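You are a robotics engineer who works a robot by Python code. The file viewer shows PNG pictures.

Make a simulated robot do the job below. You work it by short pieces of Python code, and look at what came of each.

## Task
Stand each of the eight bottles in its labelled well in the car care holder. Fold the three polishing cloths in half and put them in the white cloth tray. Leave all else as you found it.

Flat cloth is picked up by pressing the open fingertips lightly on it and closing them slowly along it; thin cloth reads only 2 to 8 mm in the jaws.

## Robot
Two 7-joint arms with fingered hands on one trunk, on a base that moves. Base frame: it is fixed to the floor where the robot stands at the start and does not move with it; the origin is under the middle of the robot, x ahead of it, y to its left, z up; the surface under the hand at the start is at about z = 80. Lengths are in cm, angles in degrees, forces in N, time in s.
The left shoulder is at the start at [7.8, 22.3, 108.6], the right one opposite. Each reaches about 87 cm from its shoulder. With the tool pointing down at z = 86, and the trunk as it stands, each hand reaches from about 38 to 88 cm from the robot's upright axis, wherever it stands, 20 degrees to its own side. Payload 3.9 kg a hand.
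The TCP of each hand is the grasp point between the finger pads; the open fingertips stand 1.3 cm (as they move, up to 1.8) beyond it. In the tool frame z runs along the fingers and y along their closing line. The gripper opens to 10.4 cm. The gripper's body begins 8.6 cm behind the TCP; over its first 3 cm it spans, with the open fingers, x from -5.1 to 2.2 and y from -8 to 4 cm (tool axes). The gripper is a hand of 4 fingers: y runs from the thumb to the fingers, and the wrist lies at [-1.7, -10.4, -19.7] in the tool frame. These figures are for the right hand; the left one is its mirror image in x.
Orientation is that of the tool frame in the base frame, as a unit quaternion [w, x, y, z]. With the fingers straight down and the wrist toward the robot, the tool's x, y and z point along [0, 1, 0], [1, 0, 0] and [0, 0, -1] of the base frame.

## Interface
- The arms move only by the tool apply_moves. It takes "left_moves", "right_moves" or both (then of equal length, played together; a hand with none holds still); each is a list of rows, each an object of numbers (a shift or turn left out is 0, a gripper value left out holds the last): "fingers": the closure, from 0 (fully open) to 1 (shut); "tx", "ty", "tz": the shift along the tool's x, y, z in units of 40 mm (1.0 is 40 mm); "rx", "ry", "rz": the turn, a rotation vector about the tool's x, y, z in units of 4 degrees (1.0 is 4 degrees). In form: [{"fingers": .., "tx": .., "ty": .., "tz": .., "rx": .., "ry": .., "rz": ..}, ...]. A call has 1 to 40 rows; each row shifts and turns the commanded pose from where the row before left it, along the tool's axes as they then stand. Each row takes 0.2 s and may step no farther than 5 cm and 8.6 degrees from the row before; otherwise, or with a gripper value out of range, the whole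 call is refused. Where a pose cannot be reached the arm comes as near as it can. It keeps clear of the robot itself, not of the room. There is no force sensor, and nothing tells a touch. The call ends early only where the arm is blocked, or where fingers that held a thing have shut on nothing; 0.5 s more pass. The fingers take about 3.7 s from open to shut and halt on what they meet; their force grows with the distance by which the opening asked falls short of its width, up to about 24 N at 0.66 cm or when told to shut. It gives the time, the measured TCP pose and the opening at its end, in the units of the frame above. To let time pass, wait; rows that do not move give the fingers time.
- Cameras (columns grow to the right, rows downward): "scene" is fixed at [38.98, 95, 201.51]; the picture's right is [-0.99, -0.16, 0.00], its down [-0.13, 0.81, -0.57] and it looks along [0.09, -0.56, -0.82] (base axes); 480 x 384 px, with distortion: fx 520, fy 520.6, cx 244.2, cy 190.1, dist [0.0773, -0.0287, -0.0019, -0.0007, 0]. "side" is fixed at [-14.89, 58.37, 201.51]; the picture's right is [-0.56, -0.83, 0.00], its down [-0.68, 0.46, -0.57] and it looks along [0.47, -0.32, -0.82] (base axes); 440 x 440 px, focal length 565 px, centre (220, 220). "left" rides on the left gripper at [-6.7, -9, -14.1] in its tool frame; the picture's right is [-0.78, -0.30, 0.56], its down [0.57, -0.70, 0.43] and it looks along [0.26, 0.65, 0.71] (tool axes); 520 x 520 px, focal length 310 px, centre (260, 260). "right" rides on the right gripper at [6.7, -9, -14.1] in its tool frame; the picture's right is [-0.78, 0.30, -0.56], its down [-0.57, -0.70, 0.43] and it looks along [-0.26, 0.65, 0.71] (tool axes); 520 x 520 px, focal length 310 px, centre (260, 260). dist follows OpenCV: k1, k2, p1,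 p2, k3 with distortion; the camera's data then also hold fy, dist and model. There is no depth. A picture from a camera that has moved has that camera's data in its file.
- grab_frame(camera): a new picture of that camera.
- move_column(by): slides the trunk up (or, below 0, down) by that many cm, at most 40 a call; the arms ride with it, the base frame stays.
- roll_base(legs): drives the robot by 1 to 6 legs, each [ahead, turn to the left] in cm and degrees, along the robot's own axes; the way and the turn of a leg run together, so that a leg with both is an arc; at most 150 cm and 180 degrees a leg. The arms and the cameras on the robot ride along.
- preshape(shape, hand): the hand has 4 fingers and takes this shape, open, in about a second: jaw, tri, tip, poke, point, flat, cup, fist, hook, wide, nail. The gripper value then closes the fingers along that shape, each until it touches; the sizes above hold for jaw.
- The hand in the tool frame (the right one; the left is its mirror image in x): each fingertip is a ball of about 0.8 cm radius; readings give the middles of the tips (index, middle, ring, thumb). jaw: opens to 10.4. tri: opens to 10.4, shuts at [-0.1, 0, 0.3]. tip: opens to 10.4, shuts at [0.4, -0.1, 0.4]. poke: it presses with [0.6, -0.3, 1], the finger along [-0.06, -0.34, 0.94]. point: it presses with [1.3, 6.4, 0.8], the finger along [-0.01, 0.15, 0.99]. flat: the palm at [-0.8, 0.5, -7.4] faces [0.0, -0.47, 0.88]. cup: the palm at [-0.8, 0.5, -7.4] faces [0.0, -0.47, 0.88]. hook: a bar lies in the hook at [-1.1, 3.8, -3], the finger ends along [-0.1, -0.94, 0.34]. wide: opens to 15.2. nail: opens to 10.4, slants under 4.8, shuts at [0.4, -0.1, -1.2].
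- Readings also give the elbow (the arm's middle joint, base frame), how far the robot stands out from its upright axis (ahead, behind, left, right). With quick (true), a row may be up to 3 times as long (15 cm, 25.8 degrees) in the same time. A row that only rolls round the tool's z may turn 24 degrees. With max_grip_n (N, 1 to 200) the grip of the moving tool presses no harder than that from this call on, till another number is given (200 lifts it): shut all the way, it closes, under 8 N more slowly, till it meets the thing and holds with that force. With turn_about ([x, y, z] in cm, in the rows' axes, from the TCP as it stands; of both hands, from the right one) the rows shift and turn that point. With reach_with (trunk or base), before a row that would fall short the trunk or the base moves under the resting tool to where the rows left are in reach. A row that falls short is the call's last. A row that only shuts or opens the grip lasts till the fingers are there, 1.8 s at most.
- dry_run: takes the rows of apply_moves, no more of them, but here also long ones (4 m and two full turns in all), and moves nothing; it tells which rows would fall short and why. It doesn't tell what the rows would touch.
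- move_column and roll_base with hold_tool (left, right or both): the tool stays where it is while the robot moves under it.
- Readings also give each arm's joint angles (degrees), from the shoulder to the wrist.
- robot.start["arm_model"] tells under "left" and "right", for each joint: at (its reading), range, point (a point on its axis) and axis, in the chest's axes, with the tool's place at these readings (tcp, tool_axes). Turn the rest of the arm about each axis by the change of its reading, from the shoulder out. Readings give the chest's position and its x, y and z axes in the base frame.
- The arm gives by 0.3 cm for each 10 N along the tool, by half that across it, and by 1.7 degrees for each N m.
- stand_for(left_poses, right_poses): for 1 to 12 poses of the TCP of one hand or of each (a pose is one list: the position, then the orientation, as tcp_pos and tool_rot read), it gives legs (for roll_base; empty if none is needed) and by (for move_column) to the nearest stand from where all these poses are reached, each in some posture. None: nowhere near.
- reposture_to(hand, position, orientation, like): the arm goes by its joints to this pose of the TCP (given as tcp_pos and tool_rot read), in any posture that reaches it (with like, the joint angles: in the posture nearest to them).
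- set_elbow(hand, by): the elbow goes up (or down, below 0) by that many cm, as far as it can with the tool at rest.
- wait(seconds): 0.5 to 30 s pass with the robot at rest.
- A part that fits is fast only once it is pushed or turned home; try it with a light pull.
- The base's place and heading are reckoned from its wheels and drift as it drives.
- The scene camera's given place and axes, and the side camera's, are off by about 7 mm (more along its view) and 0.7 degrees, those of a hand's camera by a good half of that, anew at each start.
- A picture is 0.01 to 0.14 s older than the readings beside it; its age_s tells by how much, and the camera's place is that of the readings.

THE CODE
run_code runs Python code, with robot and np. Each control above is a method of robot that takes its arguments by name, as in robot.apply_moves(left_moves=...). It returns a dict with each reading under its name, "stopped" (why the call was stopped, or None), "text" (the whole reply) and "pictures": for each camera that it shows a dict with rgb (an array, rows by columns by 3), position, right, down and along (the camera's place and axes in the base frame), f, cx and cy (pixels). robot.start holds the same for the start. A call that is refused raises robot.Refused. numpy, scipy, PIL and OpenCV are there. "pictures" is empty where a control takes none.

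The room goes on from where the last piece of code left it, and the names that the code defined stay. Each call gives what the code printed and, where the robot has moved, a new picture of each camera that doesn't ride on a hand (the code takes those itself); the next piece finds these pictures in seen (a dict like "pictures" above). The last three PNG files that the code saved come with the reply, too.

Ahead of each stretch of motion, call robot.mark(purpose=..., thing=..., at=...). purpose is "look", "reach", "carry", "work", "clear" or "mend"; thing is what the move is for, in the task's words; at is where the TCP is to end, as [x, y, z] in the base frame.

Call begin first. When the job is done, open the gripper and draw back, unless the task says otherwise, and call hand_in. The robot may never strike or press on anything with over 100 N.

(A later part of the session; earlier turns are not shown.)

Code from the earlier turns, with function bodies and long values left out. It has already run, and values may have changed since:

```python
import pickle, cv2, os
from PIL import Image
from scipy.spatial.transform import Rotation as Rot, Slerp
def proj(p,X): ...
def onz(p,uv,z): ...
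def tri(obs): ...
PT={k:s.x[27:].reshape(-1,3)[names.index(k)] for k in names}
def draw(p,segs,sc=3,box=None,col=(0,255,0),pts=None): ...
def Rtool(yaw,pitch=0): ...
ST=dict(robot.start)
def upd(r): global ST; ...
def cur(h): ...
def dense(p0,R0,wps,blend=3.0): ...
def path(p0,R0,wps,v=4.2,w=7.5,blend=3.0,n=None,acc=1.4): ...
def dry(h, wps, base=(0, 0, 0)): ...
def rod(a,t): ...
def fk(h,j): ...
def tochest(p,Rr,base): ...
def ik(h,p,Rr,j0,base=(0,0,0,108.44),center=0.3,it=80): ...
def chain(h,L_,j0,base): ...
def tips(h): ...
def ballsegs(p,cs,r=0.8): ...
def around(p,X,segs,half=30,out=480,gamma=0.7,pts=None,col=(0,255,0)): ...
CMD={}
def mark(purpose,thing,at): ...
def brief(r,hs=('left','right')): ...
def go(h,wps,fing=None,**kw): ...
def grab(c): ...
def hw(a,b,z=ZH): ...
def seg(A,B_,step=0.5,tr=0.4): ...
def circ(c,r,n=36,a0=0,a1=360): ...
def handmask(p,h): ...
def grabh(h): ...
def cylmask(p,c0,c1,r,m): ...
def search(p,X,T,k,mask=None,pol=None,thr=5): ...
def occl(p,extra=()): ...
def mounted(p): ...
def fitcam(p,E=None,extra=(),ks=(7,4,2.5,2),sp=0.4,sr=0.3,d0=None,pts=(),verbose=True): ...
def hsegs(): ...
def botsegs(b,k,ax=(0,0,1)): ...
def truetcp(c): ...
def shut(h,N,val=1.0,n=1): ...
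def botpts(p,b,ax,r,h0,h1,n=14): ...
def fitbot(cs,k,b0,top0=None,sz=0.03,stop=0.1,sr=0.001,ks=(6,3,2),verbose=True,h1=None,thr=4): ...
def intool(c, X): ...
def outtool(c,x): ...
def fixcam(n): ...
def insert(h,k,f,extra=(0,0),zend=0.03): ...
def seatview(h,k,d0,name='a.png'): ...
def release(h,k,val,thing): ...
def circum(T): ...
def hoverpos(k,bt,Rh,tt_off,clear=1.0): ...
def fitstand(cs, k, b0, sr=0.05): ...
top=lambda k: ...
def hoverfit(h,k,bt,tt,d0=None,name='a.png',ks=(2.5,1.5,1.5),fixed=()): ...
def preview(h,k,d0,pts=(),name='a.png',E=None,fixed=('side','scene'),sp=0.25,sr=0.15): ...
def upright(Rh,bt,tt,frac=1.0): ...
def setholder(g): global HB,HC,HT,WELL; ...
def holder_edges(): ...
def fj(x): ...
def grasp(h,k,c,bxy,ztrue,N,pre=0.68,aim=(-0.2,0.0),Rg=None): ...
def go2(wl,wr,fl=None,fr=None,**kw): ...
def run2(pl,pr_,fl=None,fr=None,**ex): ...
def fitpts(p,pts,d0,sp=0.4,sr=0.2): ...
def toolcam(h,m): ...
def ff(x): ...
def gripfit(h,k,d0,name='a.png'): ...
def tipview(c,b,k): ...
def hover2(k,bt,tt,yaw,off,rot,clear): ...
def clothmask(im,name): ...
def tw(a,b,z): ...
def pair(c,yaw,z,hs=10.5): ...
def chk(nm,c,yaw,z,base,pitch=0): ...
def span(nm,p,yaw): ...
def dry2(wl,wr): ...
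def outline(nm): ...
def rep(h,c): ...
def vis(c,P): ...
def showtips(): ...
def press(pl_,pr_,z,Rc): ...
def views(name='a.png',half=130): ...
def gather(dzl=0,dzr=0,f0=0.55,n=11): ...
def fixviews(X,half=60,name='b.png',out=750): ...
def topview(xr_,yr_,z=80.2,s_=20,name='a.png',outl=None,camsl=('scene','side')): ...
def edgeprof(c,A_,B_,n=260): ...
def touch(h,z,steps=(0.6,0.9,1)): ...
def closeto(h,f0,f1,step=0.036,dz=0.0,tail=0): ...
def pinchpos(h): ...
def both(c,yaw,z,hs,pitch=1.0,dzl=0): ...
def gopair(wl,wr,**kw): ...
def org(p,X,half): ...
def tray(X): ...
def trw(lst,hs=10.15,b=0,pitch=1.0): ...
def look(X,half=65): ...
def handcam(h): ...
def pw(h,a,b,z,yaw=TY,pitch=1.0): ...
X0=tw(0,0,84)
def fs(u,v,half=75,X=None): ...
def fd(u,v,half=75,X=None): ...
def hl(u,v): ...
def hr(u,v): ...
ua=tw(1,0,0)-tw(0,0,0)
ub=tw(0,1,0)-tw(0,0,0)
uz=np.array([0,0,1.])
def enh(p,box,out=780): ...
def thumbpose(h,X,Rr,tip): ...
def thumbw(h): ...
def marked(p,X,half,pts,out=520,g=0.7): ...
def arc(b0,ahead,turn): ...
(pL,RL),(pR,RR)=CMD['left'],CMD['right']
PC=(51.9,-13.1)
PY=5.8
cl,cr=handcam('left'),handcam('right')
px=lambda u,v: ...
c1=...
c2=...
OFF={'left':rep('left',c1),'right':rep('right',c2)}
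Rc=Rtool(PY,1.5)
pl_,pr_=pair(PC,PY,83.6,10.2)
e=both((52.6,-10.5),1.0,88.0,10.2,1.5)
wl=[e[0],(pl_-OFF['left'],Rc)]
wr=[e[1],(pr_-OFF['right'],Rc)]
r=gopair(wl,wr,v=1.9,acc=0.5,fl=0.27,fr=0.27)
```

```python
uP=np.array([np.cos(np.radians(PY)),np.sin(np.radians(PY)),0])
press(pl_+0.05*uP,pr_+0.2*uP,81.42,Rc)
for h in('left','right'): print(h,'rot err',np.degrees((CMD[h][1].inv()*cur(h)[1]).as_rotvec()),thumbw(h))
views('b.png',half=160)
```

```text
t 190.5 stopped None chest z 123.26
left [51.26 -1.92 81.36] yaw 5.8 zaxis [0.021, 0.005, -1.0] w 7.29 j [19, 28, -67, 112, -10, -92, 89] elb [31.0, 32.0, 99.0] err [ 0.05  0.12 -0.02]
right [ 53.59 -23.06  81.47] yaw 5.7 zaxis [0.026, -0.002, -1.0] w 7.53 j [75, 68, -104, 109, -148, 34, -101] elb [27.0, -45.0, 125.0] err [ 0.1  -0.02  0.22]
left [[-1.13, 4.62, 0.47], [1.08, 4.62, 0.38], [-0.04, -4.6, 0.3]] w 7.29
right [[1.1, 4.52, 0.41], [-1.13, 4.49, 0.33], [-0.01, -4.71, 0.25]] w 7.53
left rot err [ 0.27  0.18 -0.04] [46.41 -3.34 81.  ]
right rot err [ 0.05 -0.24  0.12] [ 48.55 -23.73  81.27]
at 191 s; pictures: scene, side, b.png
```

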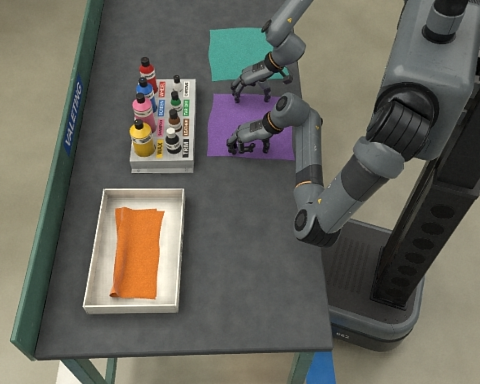

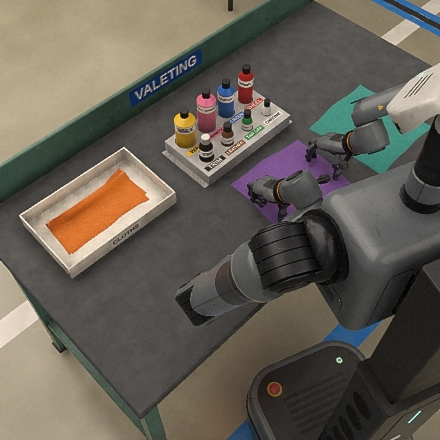

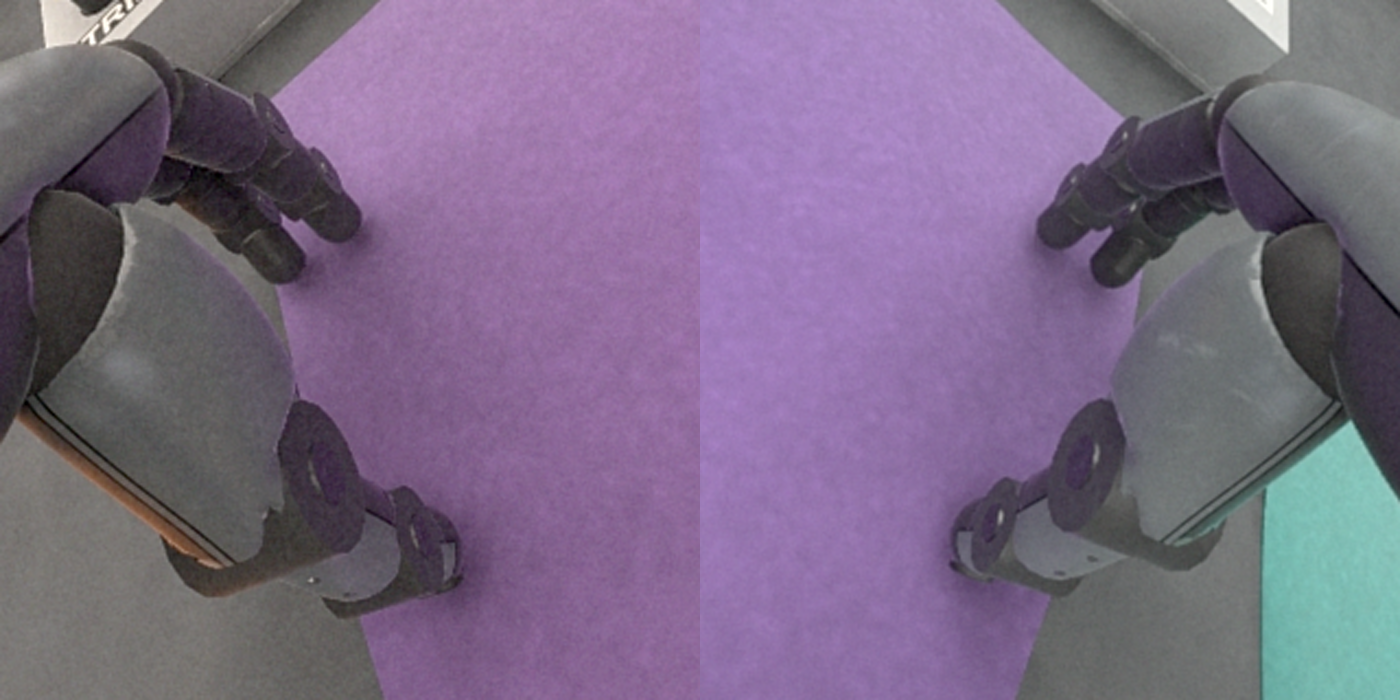

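```python
(pL,RL),(pR,RR)=CMD['left'],CMD['right']
r=run2([(pL-0.15*uz,RL),(pL-0.22*uz,RL)],[(pR+0.03*uz,RR),(pR+0.05*uz,RR)]);showtips()
for h in('left','right'): print(h,'rot err',np.degrees((CMD[h][1].inv()*cur(h)[1]).as_rotvec()),thumbw(h))
```

```text
t 191.1 stopped None chest z 123.27
left [51.26 -1.93 81.29] yaw 5.8 zaxis [0.022, 0.007, -1.0] w 7.29 j [19, 28, -67, 112, -10, -92, 89] elb [31.0, 32.0, 99.0] err [0.05 0.11 0.13]
right [ 53.57 -23.06  81.47] yaw 5.9 zaxis [0.026, -0.002, -1.0] w 7.57 j [75, 67, -104, 109, -148, 34, -101] elb [27.0, -45.0, 125.0] err [ 0.08 -0.02  0.17]
left [[-1.13, 4.62, 0.47], [1.08, 4.62, 0.38], [-0.04, -4.6, 0.3]] w 7.29
right [[1.1, 4.52, 0.41], [-1.13, 4.49, 0.33], [-0.01, -4.71, 0.25]] w 7.57
left rot err [ 0.19  0.26 -0.03] [46.41 -3.35 80.93]
right rot err [ 0.05 -0.23 -0.12] [ 48.53 -23.75  81.27]
at 191 s; pictures: scene, side
```

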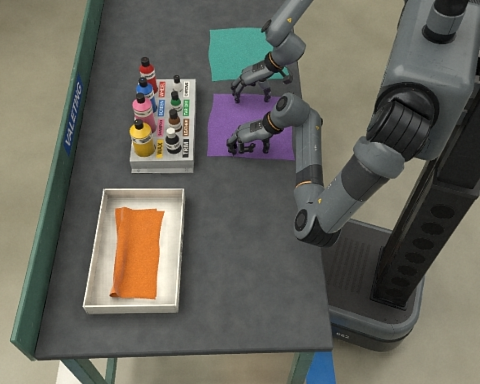

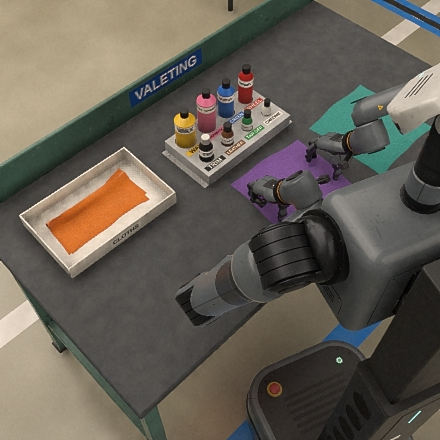

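```python
(pL,RL),(pR,RR)=CMD['left'],CMD['right']
RL2,RR2=Rtool(PY,1.9),Rtool(PY,2.3)
fw=[0.1,0.25,0.42,0.6,0.78,0.94,1.08,1.2,1.3,1.37,1.4,1.4,1.4,1.4]
PL=[(pL+uP*a_+uz*(0.05-0.003*i),RL2) for i,a_ in enumerate(fw)]
PR=[(pR+uP*a_+uz*(0.08-0.005*i),RR2) for i,a_ in enumerate(fw)]
mark('work','purple polishing cloth',PL[-1][0])
r=run2(PL,PR,1.0,1.0,max_grip_n=7.5);showtips()
views('b.png',half=160);topview((32,72),(-33,7),outl=outline('purple'))
```

```text
t 194.4 stopped None chest z 123.27
left [52.49 -1.89 81.36] yaw 5.7 zaxis [0.028, 0.007, -1.0] w 2.65 j [20, 29, -66, 111, -9, -90, 89] elb [31.0, 32.0, 99.0] err [-0.11  0.01  0.19]
right [ 54.62 -22.92  81.53] yaw 5.8 zaxis [0.034, 0.002, -0.999] w 1.83 j [75, 66, -104, 107, -147, 34, -102] elb [28.0, -45.0, 125.0] err [-0.26 -0.03  0.22]
left [[-0.72, 0.18, 0.23], [1.11, 1.59, 0.32], [0.03, -3.64, 0.26]] w 2.65
right [[0.69, 0.04, 0.19], [-1.13, 0.01, 0.16], [0.01, -4.1, 0.31]] w 1.83
at 196 s; pictures: scene, side, b.png, a.png
```

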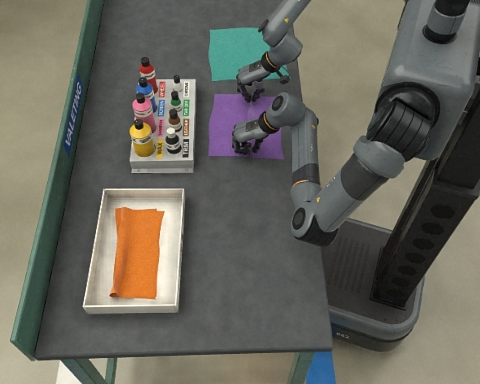

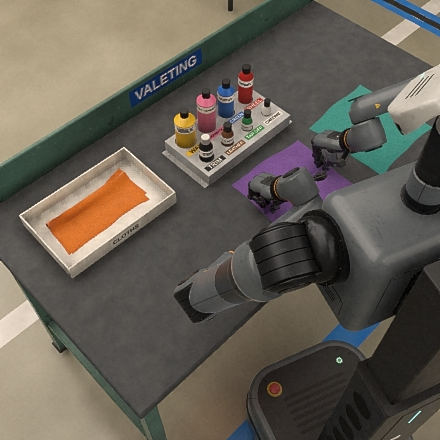

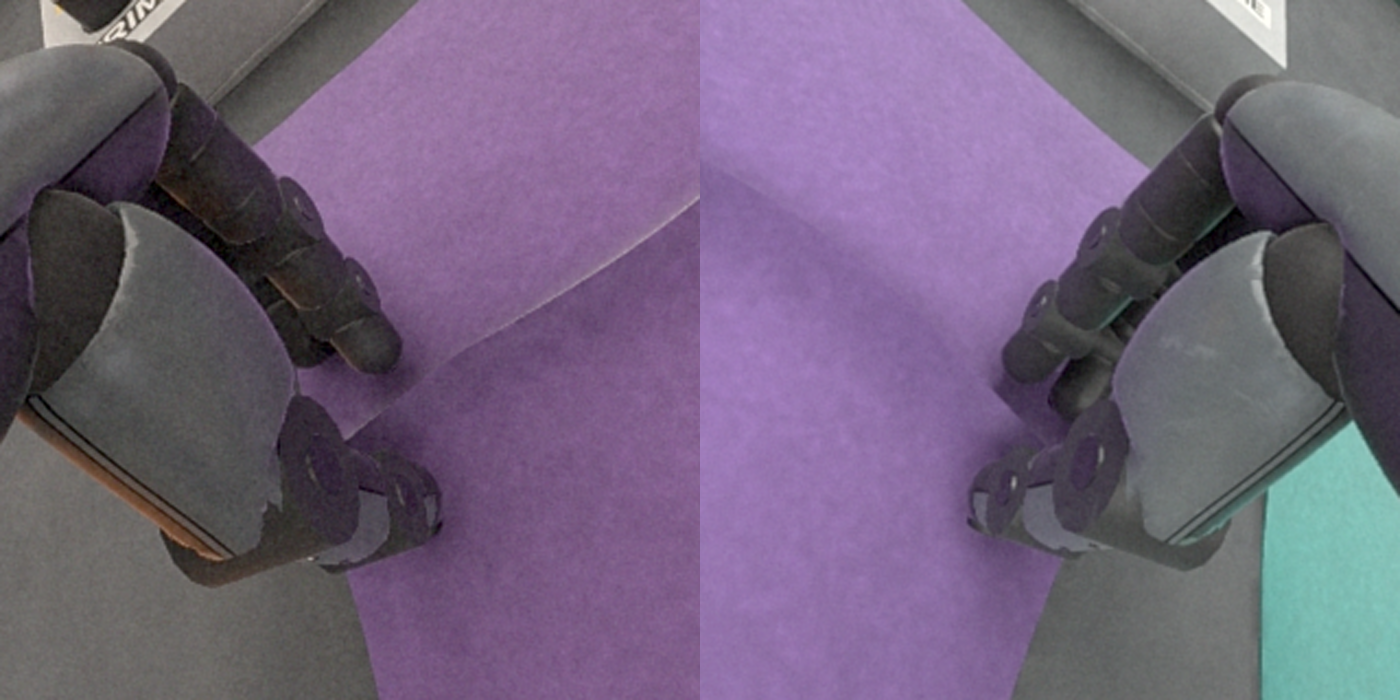

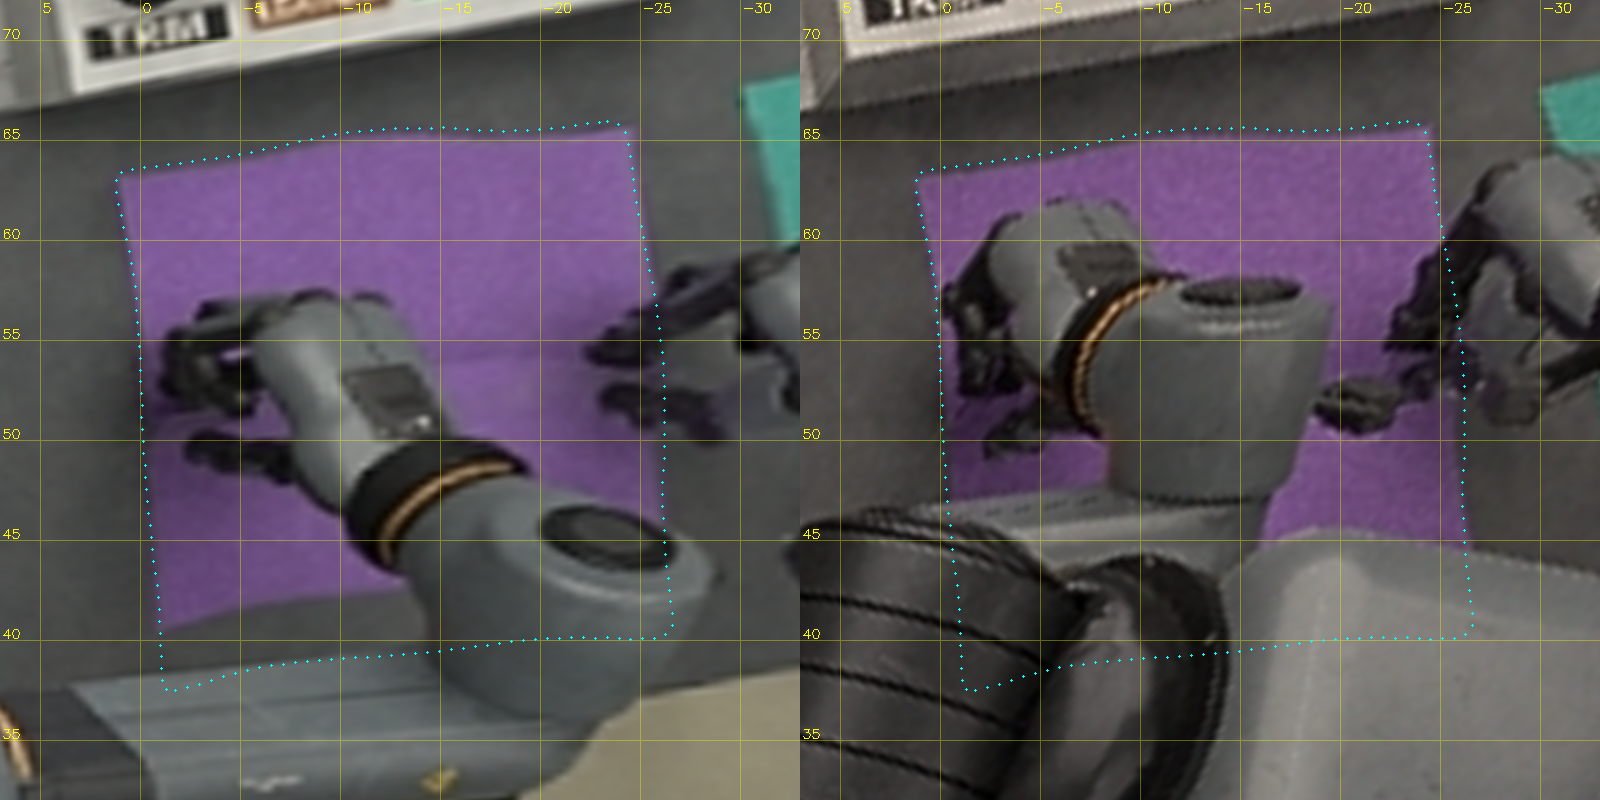

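```python
r=upd(robot.grab_frame(camera='left'));print(r['t']);showtips();brief(dict(r,stopped=None))
views('b.png',half=90);topview((32,72),(-33,7),outl=outline('purple'))
r=upd(robot.grab_frame(camera='left'));print(r['t']);showtips()
```

```text
Traceback (most recent call last):
  File "code108", line 1, in <module>
    r=upd(robot.grab_frame(camera='left'));print(r['t']);showtips();brief(dict(r,stopped=None))
                                                 ~^^^^^
KeyError: 't'
at 196 s; pictures: none, as the robot has not moved
```

```python
r=upd(robot.grab_frame(camera='left'));print(list(r.keys()),r['text'][:600]);showtips()
views('b.png',half=90);topview((32,72),(-33,7),outl=outline('purple'))
```

```text
['stopped', 'text', 'taken', 'pictures'] taken
left [[-0.72, 0.18, 0.23], [1.11, 1.59, 0.32], [0.03, -3.64, 0.26]] w 2.65
right [[0.69, 0.04, 0.19], [-1.13, 0.01, 0.16], [0.01, -4.1, 0.31]] w 1.83
at 196 s; pictures: b.png, a.png
```

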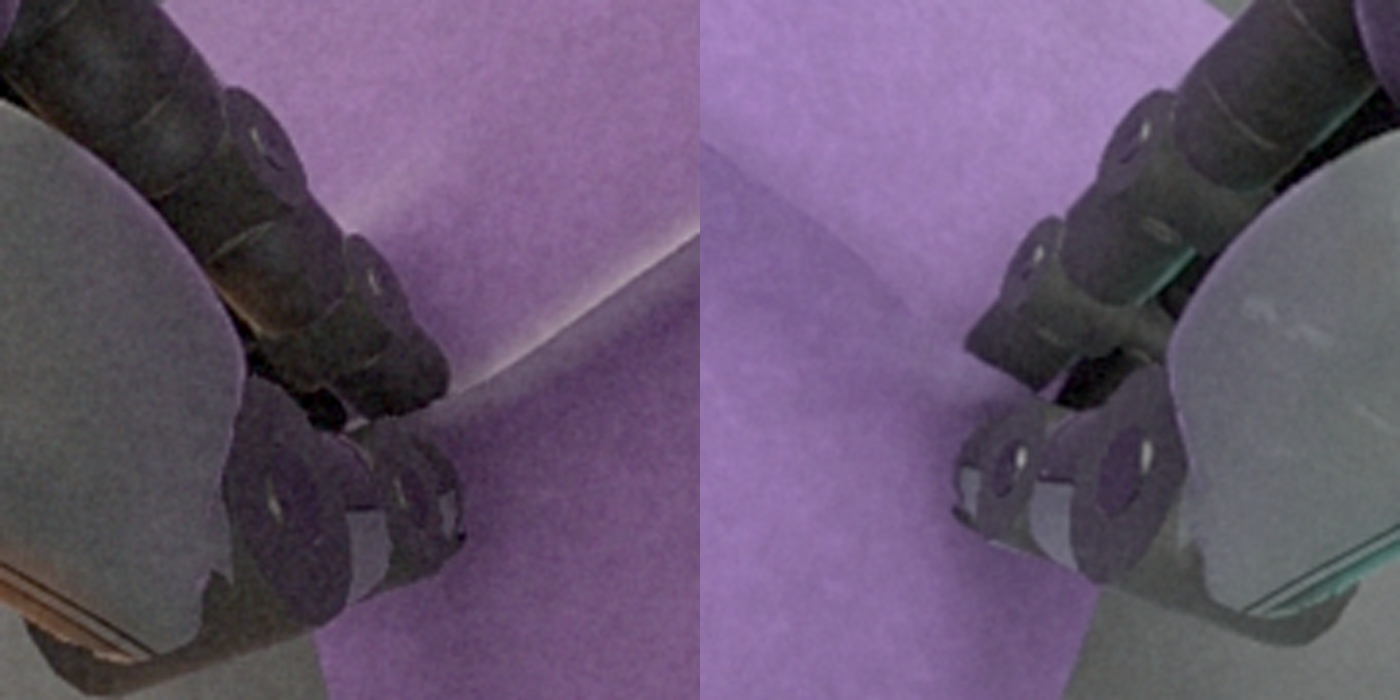

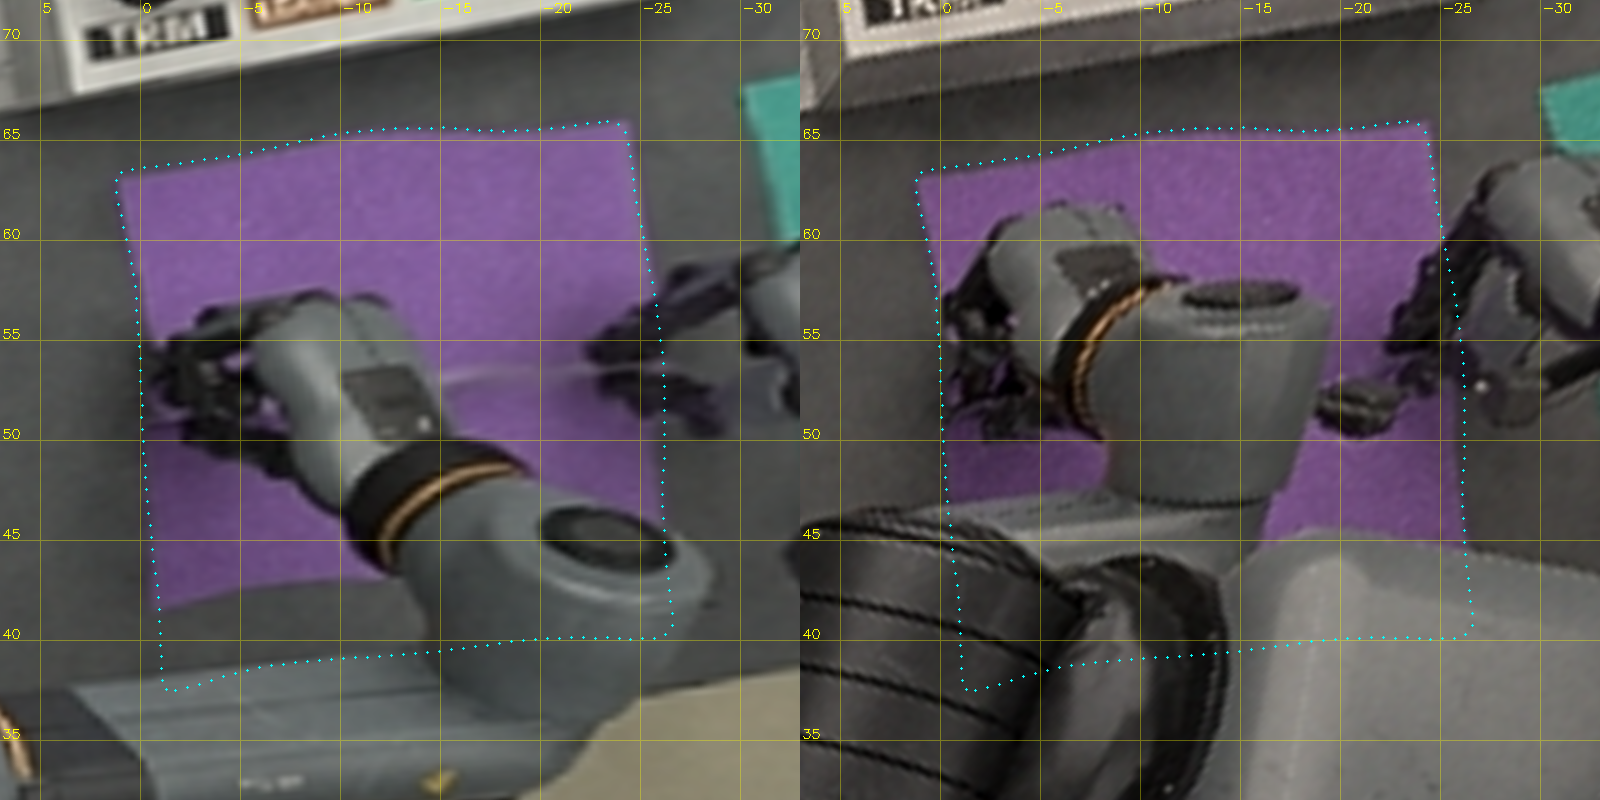

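```python
(pL,RL),(pR,RR)=CMD['left'],CMD['right']
zs=[0,0,0.05,0.15,0.4,0.9,1.6,2.4,3.2,3.8,4.0]
mark('carry','purple polishing cloth',tw(3,10,84))
r=run2([(pL+[0,0,z],RL) for z in zs],[(pR+[0,0,z],RR) for z in zs],1.0,1.0,max_grip_n=200);showtips()
views('b.png',half=160);fixviews([52,-13,83],65,'a.png')
```

```text
t 199.2 stopped None chest z 123.34
left [52.57 -1.91 85.17] yaw 5.7 zaxis [0.031, 0.007, -0.999] w 0.0 j [21, 29, -64, 116, -8, -96, 86] elb [32.0, 32.0, 99.0] err [-0.03 -0.01  0.  ]
right [ 54.92 -22.84  85.3 ] yaw 5.8 zaxis [0.041, 0.004, -0.999] w 0.0 j [81, 70, -105, 111, -142, 34, -104] elb [27.0, -45.0, 127.0] err [ 0.04  0.05 -0.01]
left [[-0.69, -0.11, 0.31], [1.09, -0.3, 0.15], [-0.15, -1.44, 0.18]] w 0.0
right [[0.63, -0.11, 0.32], [-1.14, -0.28, 0.22], [-0.05, -1.56, 0.29]] w 0.0
at 199 s; pictures: scene, side, b.png, a.png
```

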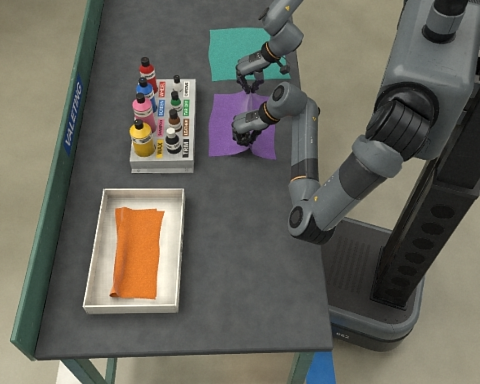

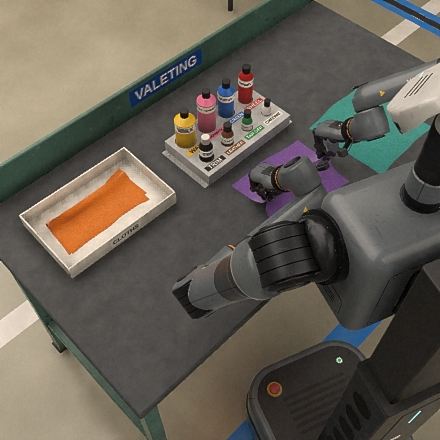

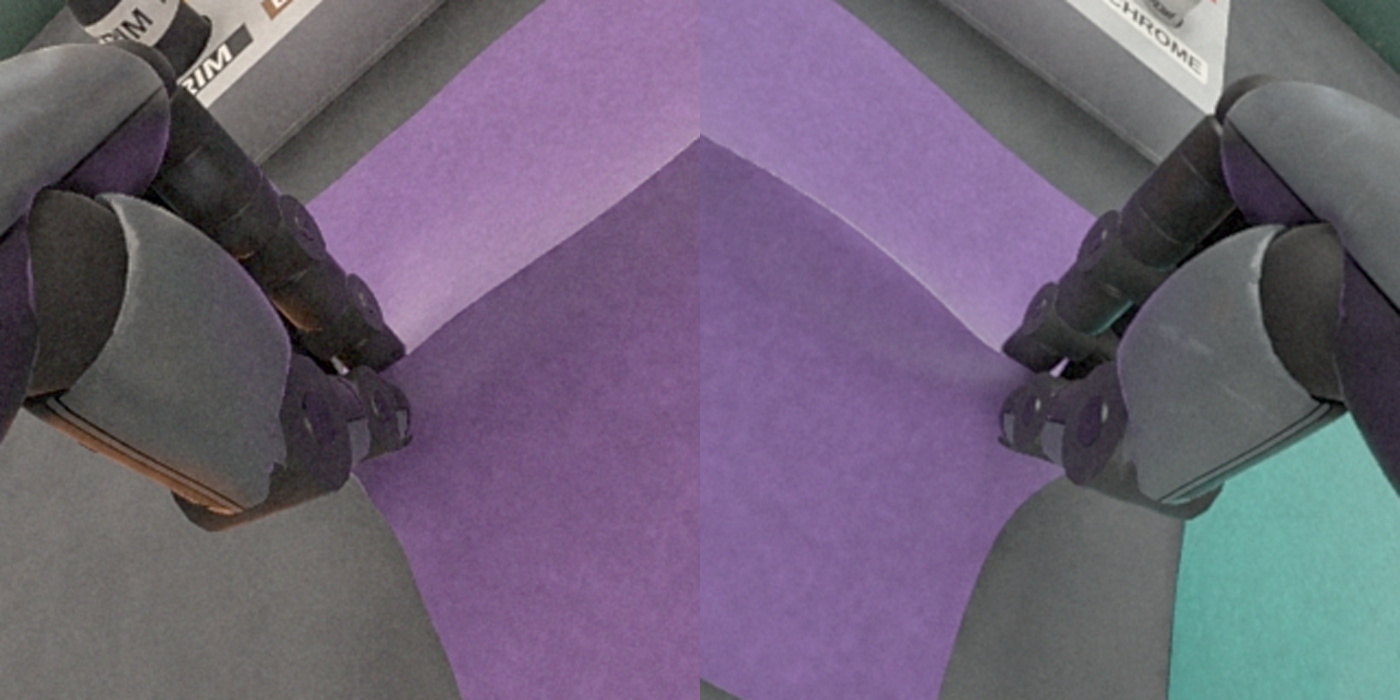

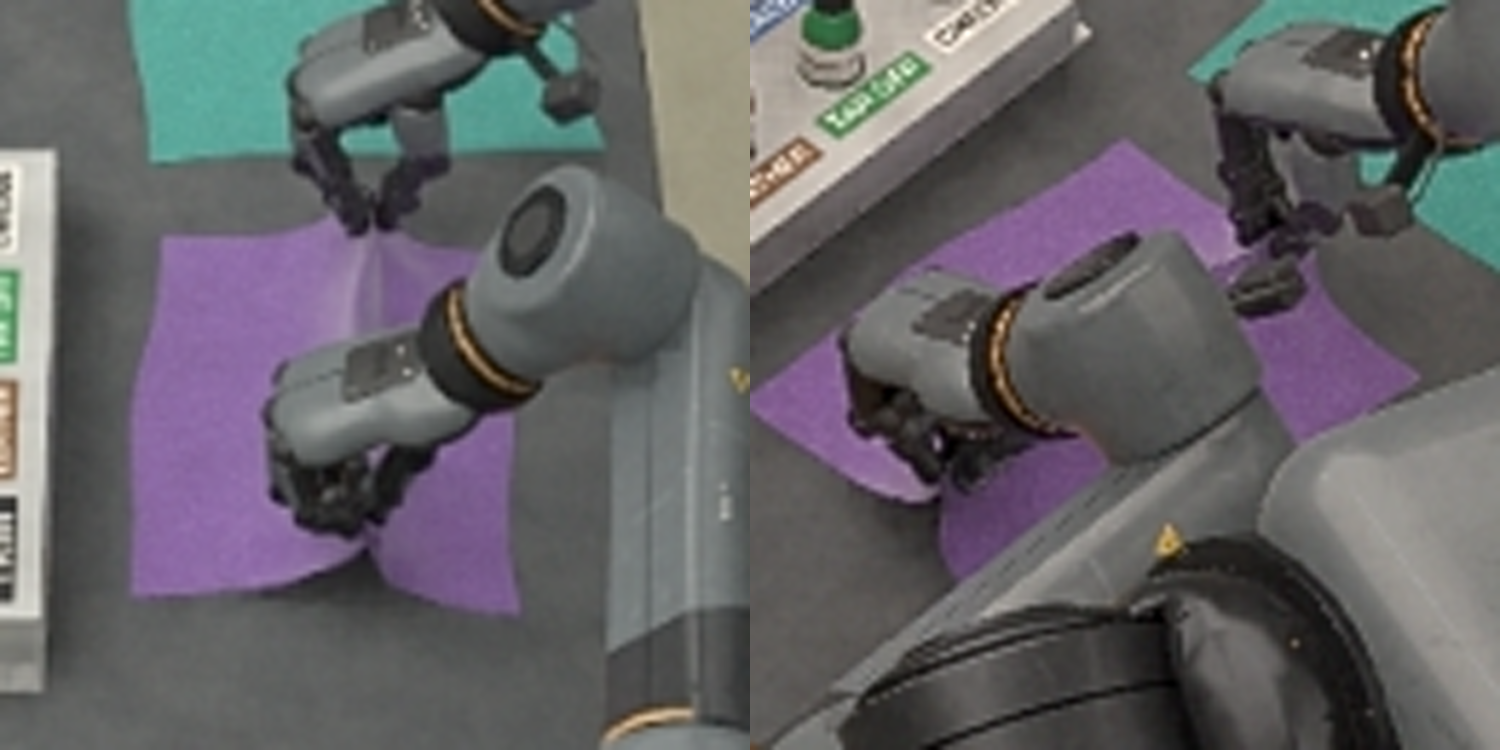

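```python
PP={'left':np.array([0.0,-0.85,0.28]),'right':np.array([0,-0.85,0.28])}
A_,B_=pinchpos('left'),pinchpos('right');HS=np.linalg.norm((A_-B_)[:2])/2;cc=(A_+B_)/2;print(cc,HS,A_,B_)
HS=HS-0.03
w1=both((cc[0]+0.8,cc[1]),5.8,93.5,HS,1.5);w2=both((54.8,-11),2,98.8,HS,1.5);w3=both((55.6,-3.3),-16,99.6,HS,1.5)
wl=[w1[0],w2[0],w3[0]];wr=[w1[1],w2[1],w3[1]]
print(dry2(wl,wr)[:600])
```

```text
[ 52.58 -13.03  85.04] 10.200283770350511 [51.48 -2.89 84.9 ] [ 53.69 -23.17  85.17]
every row is in reach
left fingertips at the last pose, as now bent (base frame): [[59.2, 6.6, 99.6], [59.5, 8.4, 99.8], [59.6, 10.4, 106.3], [58.0, 7.6, 99.6]]
right fingertips at the last pose, as now bent (base frame): [[54.0, -12.5, 99.5], [53.3, -14.2, 99.6], [52.6, -15.9, 106.2], [52.4, -12.7, 99.5]]
at 199 s; pictures: scene, side
```

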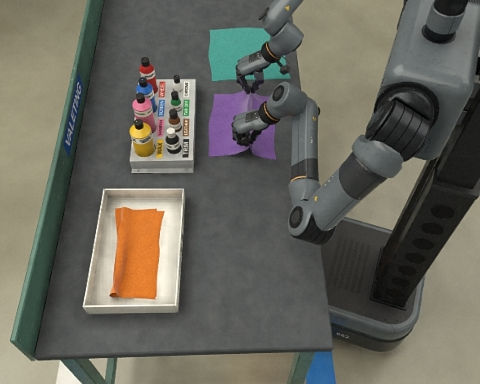

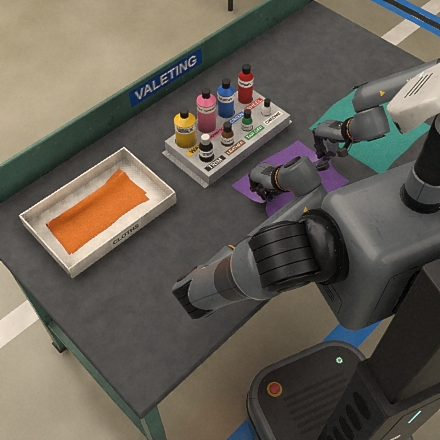

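```python
r=gopair(wl,wr,v=1.7,acc=0.35);showtips()
look([55.6,-3.3,92],70)
```

```text
t 203.5 stopped None chest z 123.26
left [59.52  7.24 99.84] yaw -15.8 zaxis [0.026, -0.008, -1.0] w 0.0 j [21, 45, -32, 134, 23, -90, 51] elb [33.0, 39.0, 104.0] err [ 0.02  0.09 -0.02]
right [ 54.02 -13.03  99.73] yaw -15.8 zaxis [0.029, -0.008, -1.0] w 0.0 j [101, 61, -98, 120, -121, 68, -84] elb [31.0, -40.0, 135.0] err [ 0.05  0.09 -0.  ]
left [[-0.69, -0.11, 0.31], [1.04, -0.38, 0.14], [-0.15, -1.44, 0.18]] w 0.0
right [[0.63, -0.11, 0.32], [-1.14, -0.28, 0.22], [-0.05, -1.56, 0.29]] w 0.0
at 204 s; pictures: scene, side, b.png, a.png
```

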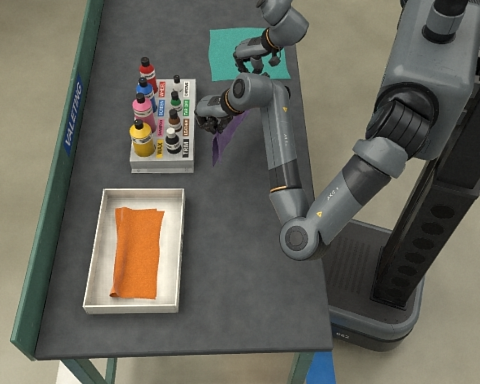

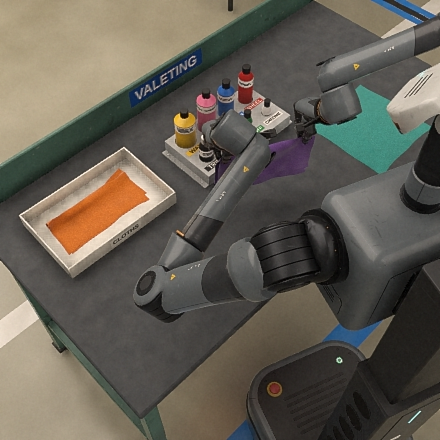

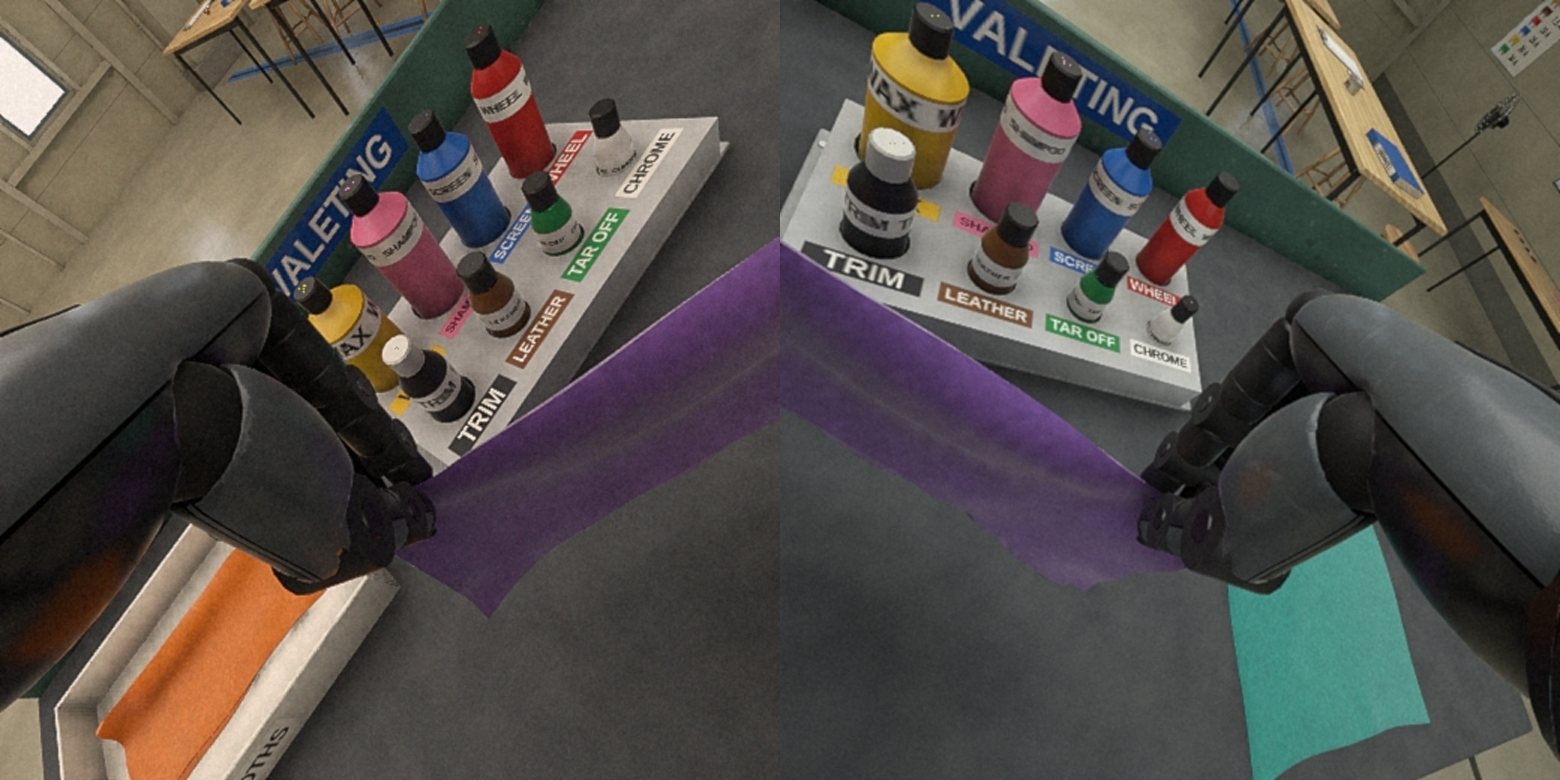

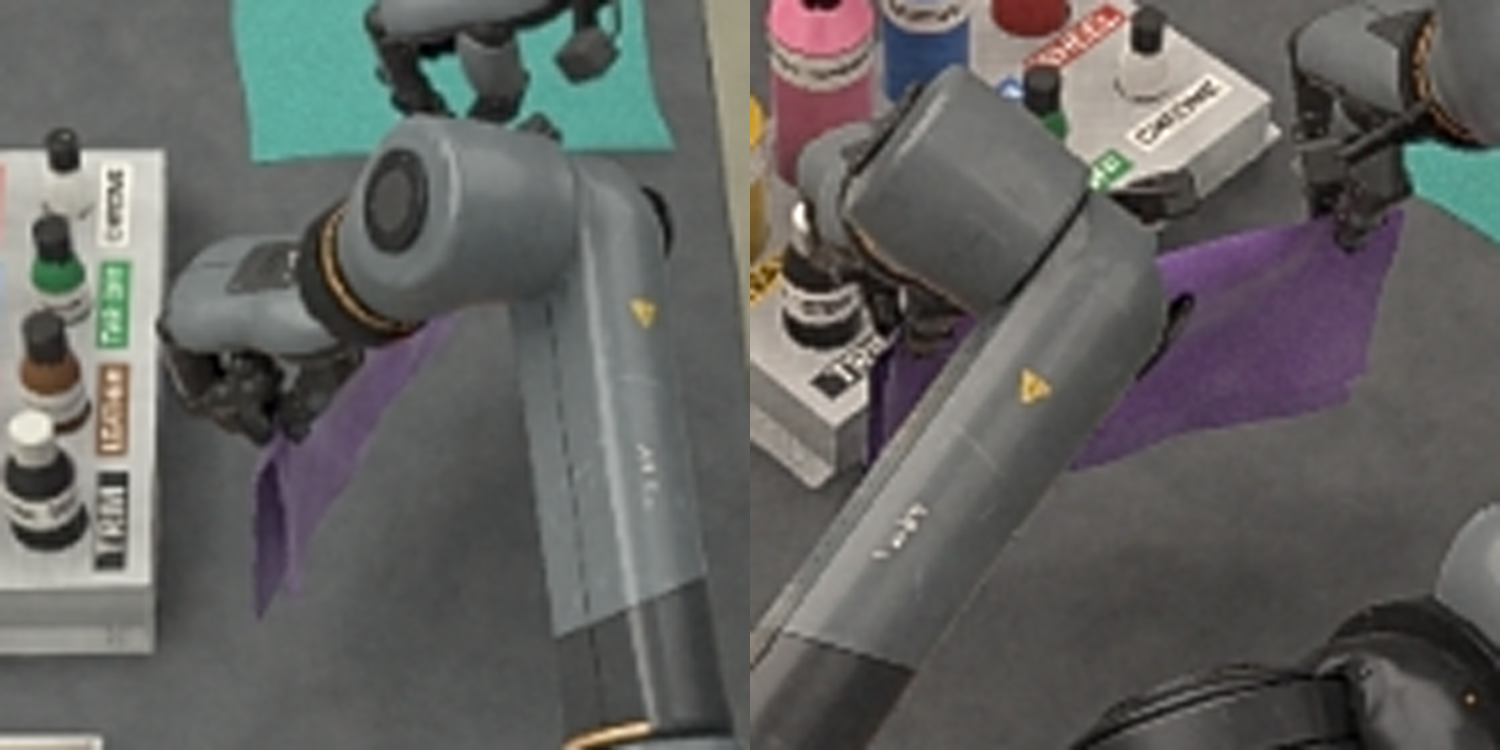

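```python
cs,cd=fixcam('scene'),fixcam('side');cl,cr=handcam('left'),handcam('right');Xv=np.array([55.6,-3.3,92])
A_,B_=pinchpos('left'),pinchpos('right');mid=(A_+B_)/2;Rz=Rot.from_euler('z',16,degrees=True)
for nm,ob in dict(NL=[hl(489,618),fs(294,597,70,Xv)],NR=[hr(1088,590),fd(1363,372,70,Xv)]).items():
    X,res=tri(ob);print(nm,Rz.apply(X-mid),res)
for dz in(-12,-13,-14,-15): print(dz,'FL',Rz.apply(onz(*fs(260,619,70,Xv),mid[2]+dz)-mid),'FR',Rz.apply(onz(*fd(1347,400,70,Xv),mid[2]+dz)-mid))
r=upd(robot.roll_base(legs=[[9.2,31.2]]));CMD['left']=cur('left');CMD['right']=cur('right');brief(r);print(ST['robot x, y, heading'])
cl,cr=handcam('left'),handcam('right')
Image.fromarray(np.hstack([cv2.resize(np.asarray(p['rgb']),None,fx=1.5,fy=1.5,interpolation=cv2.INTER_CUBIC) for p in(cl,cr)])).save('b.png')
```

```text
NL [ -1.68  12.93 -10.64] [[-3.1, -4.9], [1.3, 0.6]]
NR [ -0.53 -12.57 -11.01] [[-3.6, -2.6], [1.4, -0.4]]
-12 FL [  0.21  13.99 -12.  ] FR [ -1.2  -11.18 -12.  ]
-13 FL [  0.59  13.32 -13.  ] FR [ -0.47 -11.62 -13.  ]
-14 FL [  0.97  12.66 -14.  ] FR [  0.26 -12.07 -14.  ]
-15 FL [  1.35  11.99 -15.  ] FR [  1.   -12.52 -15.  ]
t 206.6 stopped None chest z 123.25
left [58.98 34.13 99.88] yaw 14.8 zaxis [0.025, 0.006, -1.0] w 0.0 j [21, 44, -33, 134, 23, -91, 51] elb [20.0, 48.0, 104.0] err [0. 0. 0.]
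right [64.54 13.86 99.7 ] yaw 14.8 zaxis [0.028, 0.006, -1.0] w 0.0 j [101, 61, -98, 120, -120, 68, -84] elb [58.0, -21.0, 135.0] err [0. 0. 0.]
[16.01, 3.01, 20.0]
at 207 s; pictures: scene, side, b.png
```

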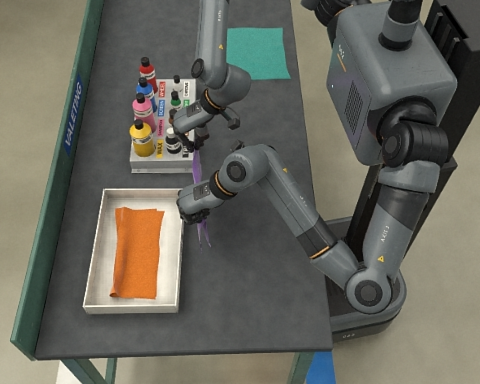

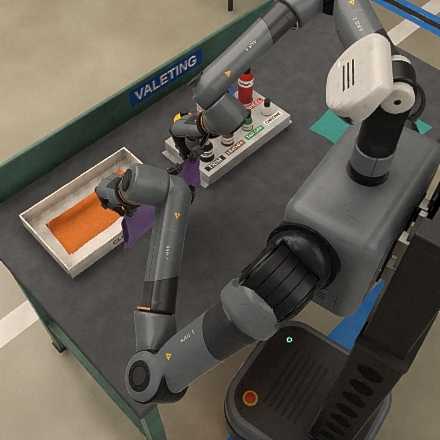

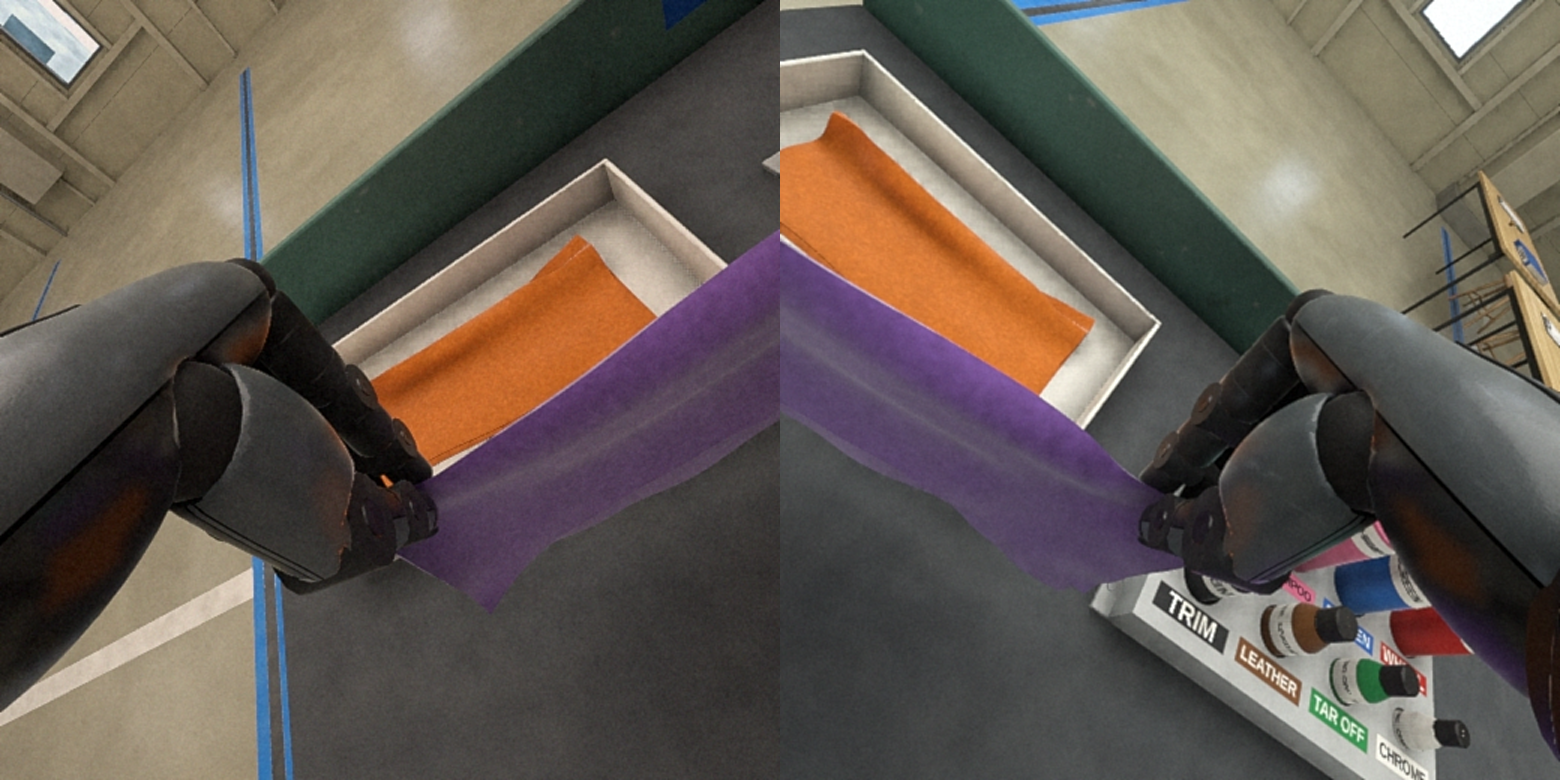

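```python
for k_,d_ in dict(tFL=0.65,tNL=0.7,tNR=0.12,tFR=0.05).items(): PT[k_]=PT[k_]+d_*ua
c1=fitpts(mounted(grabh('left')),[(PT['tFR'],px(605,159))],np.r_[-0.45,-0.3,0.06,-0.7,-0.1,0.2],sp=np.array([.7,.7,.1]),sr=np.array([.1,.1,.3]))
c2=fitpts(mounted(grabh('right')),[(PT['tFR'],px(1162,323)),(PT['tFL'],px(863,51)),(PT['hNL'],px(1101,585))],np.r_[-0.5,0.3,0.16,-0.13,0,0.3],sp=np.array([.7,.7,.1]),sr=np.array([.15,.15,.5]))
o1,o2=rep('left',c1),rep('right',c2)
print(OFF)
```

```text
cam [ 0.07 -0.03  0.07 -0.7  -0.11  0.24] res [-0.1 -0.1]
cam [-0.92 -2.59  0.58  0.12 -0.33  2.55] res [-7.9 -6.1  3.5 -2.1  4.4  4.9]
left true tcp [59.05 33.96 99.87] true-told [ 0.07 -0.17 -0.01] tips [[59.13, 33.27, 99.56], [58.41, 34.87, 99.7], [57.7, 33.33, 99.68]]
right true tcp [ 63.78  11.84 100.35] true-told [-0.76 -2.02  0.65] tips [[63.49, 12.41, 100.02], [63.86, 10.67, 100.12], [62.31, 11.33, 100.0]]
{'left': array([-0.29, -0.91,  0.04]), 'right': array([-0.36, -0.19,  0.17])}
at 207 s; pictures: none, as the robot has not moved
```

```python
c2=fitpts(mounted(grabh('right')),[(PT['tFR'],px(1162,323)),(PT['tFL'],px(863,51))],np.r_[-0.3,0.3,0.16,-0.13,0,0.3],sp=np.array([.7,.7,.1]),sr=np.array([.15,.15,.5]))
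o2=rep('right',c2)
A_,B_=pinchpos('left')-OFF['left'],pinchpos('right')-OFF['right'];print('told span',np.linalg.norm(A_-B_))
TOLDSPAN=np.linalg.norm(A_-B_)
OFF={'left':np.r_[o1[:2],0.04],'right':np.r_[o2[:2],0.17]}
A_,B_=pinchpos('left'),pinchpos('right');HS=np.linalg.norm((A_-B_)[:2])/2;print(HS,tray(A_),tray(B_))
TY2=9.3
def trw2(lst,b=0.3,pitch=1.5):
    w=[both(tw(q[0],b if len(q)<3 else q[2],0),TY2,q[1],HS,pitch) for q in lst];return [x[0] for x in w],[x[1] for x in w]
wl,wr=trw2([(-12.5,99.7,-1.2),(-9.9,98.8),(-9.2,95.6)])
wl2,wr2=trw2([(-7,91.6),(2.6,84.2)])
print(dry2(wl+wl2,wr+wr2)[:300])
```

```text
cam [-0.32  0.36  0.08 -0.23  0.09  0.39] res [-0.5 -0.4  0.   0.6]
right true tcp [64.23 14.24 99.78] true-told [-0.31  0.38  0.08] tips [[63.97, 14.82, 99.46], [64.27, 13.06, 99.56], [62.75, 13.78, 99.45]]
told span 21.01962396163671
10.198581695861838 [-16.14   1.89  99.62] [-14.49 -18.44  99.57]
every row is in reach
left fingertips at the last pose, as now bent (base frame): [[76.1, 45.0, 84.2], [75.5, 46.8, 84.4], [74.9, 48.6, 91.0], [74.7, 45.3, 84.3]]
right fingertips at the last pose, as now bent (base frame): [[79.5, 25.7, 84.1], [79.6, 23.9, 84.1], [79.7, 22.0, 90.7], [78.2, 24.8, 84
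at 207 s; pictures: scene, side
```

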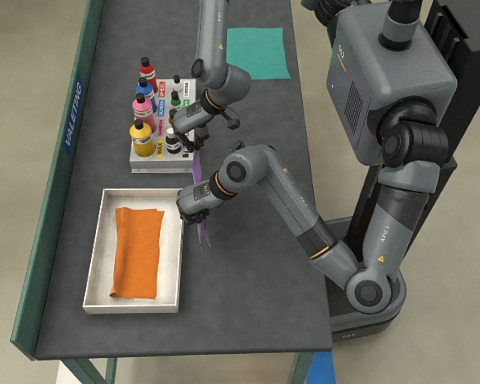

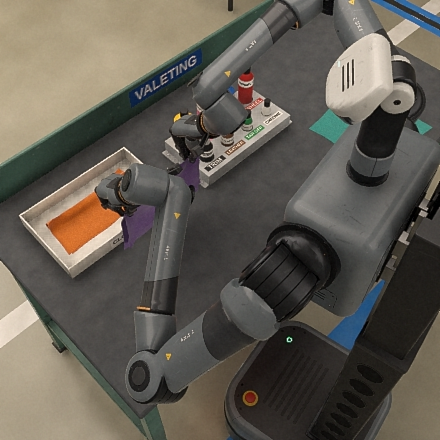

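```python
mark('carry','purple polishing cloth',wl2[-1][0])
r=gopair(wl,wr,v=1.6,acc=0.35)
Xv=tw(-5,0,86);look(Xv,75)
```

```text
t 210.7 stopped None chest z 123.26
left [64.46 43.76 95.94] yaw 9.3 zaxis [0.034, 0.006, -0.999] w 0.0 j [21, 47, -26, 115, 33, -73, 33] elb [20.0, 49.0, 105.0] err [ 0.   -0.01  0.08]
right [68.1  23.01 95.74] yaw 9.3 zaxis [0.029, 0.004, -1.0] w 0.0 j [97, 40, -97, 96, -121, 69, -82] elb [60.0, -11.0, 131.0] err [-0.03 -0.09  0.01]
at 211 s; pictures: scene, side, b.png, a.png
```

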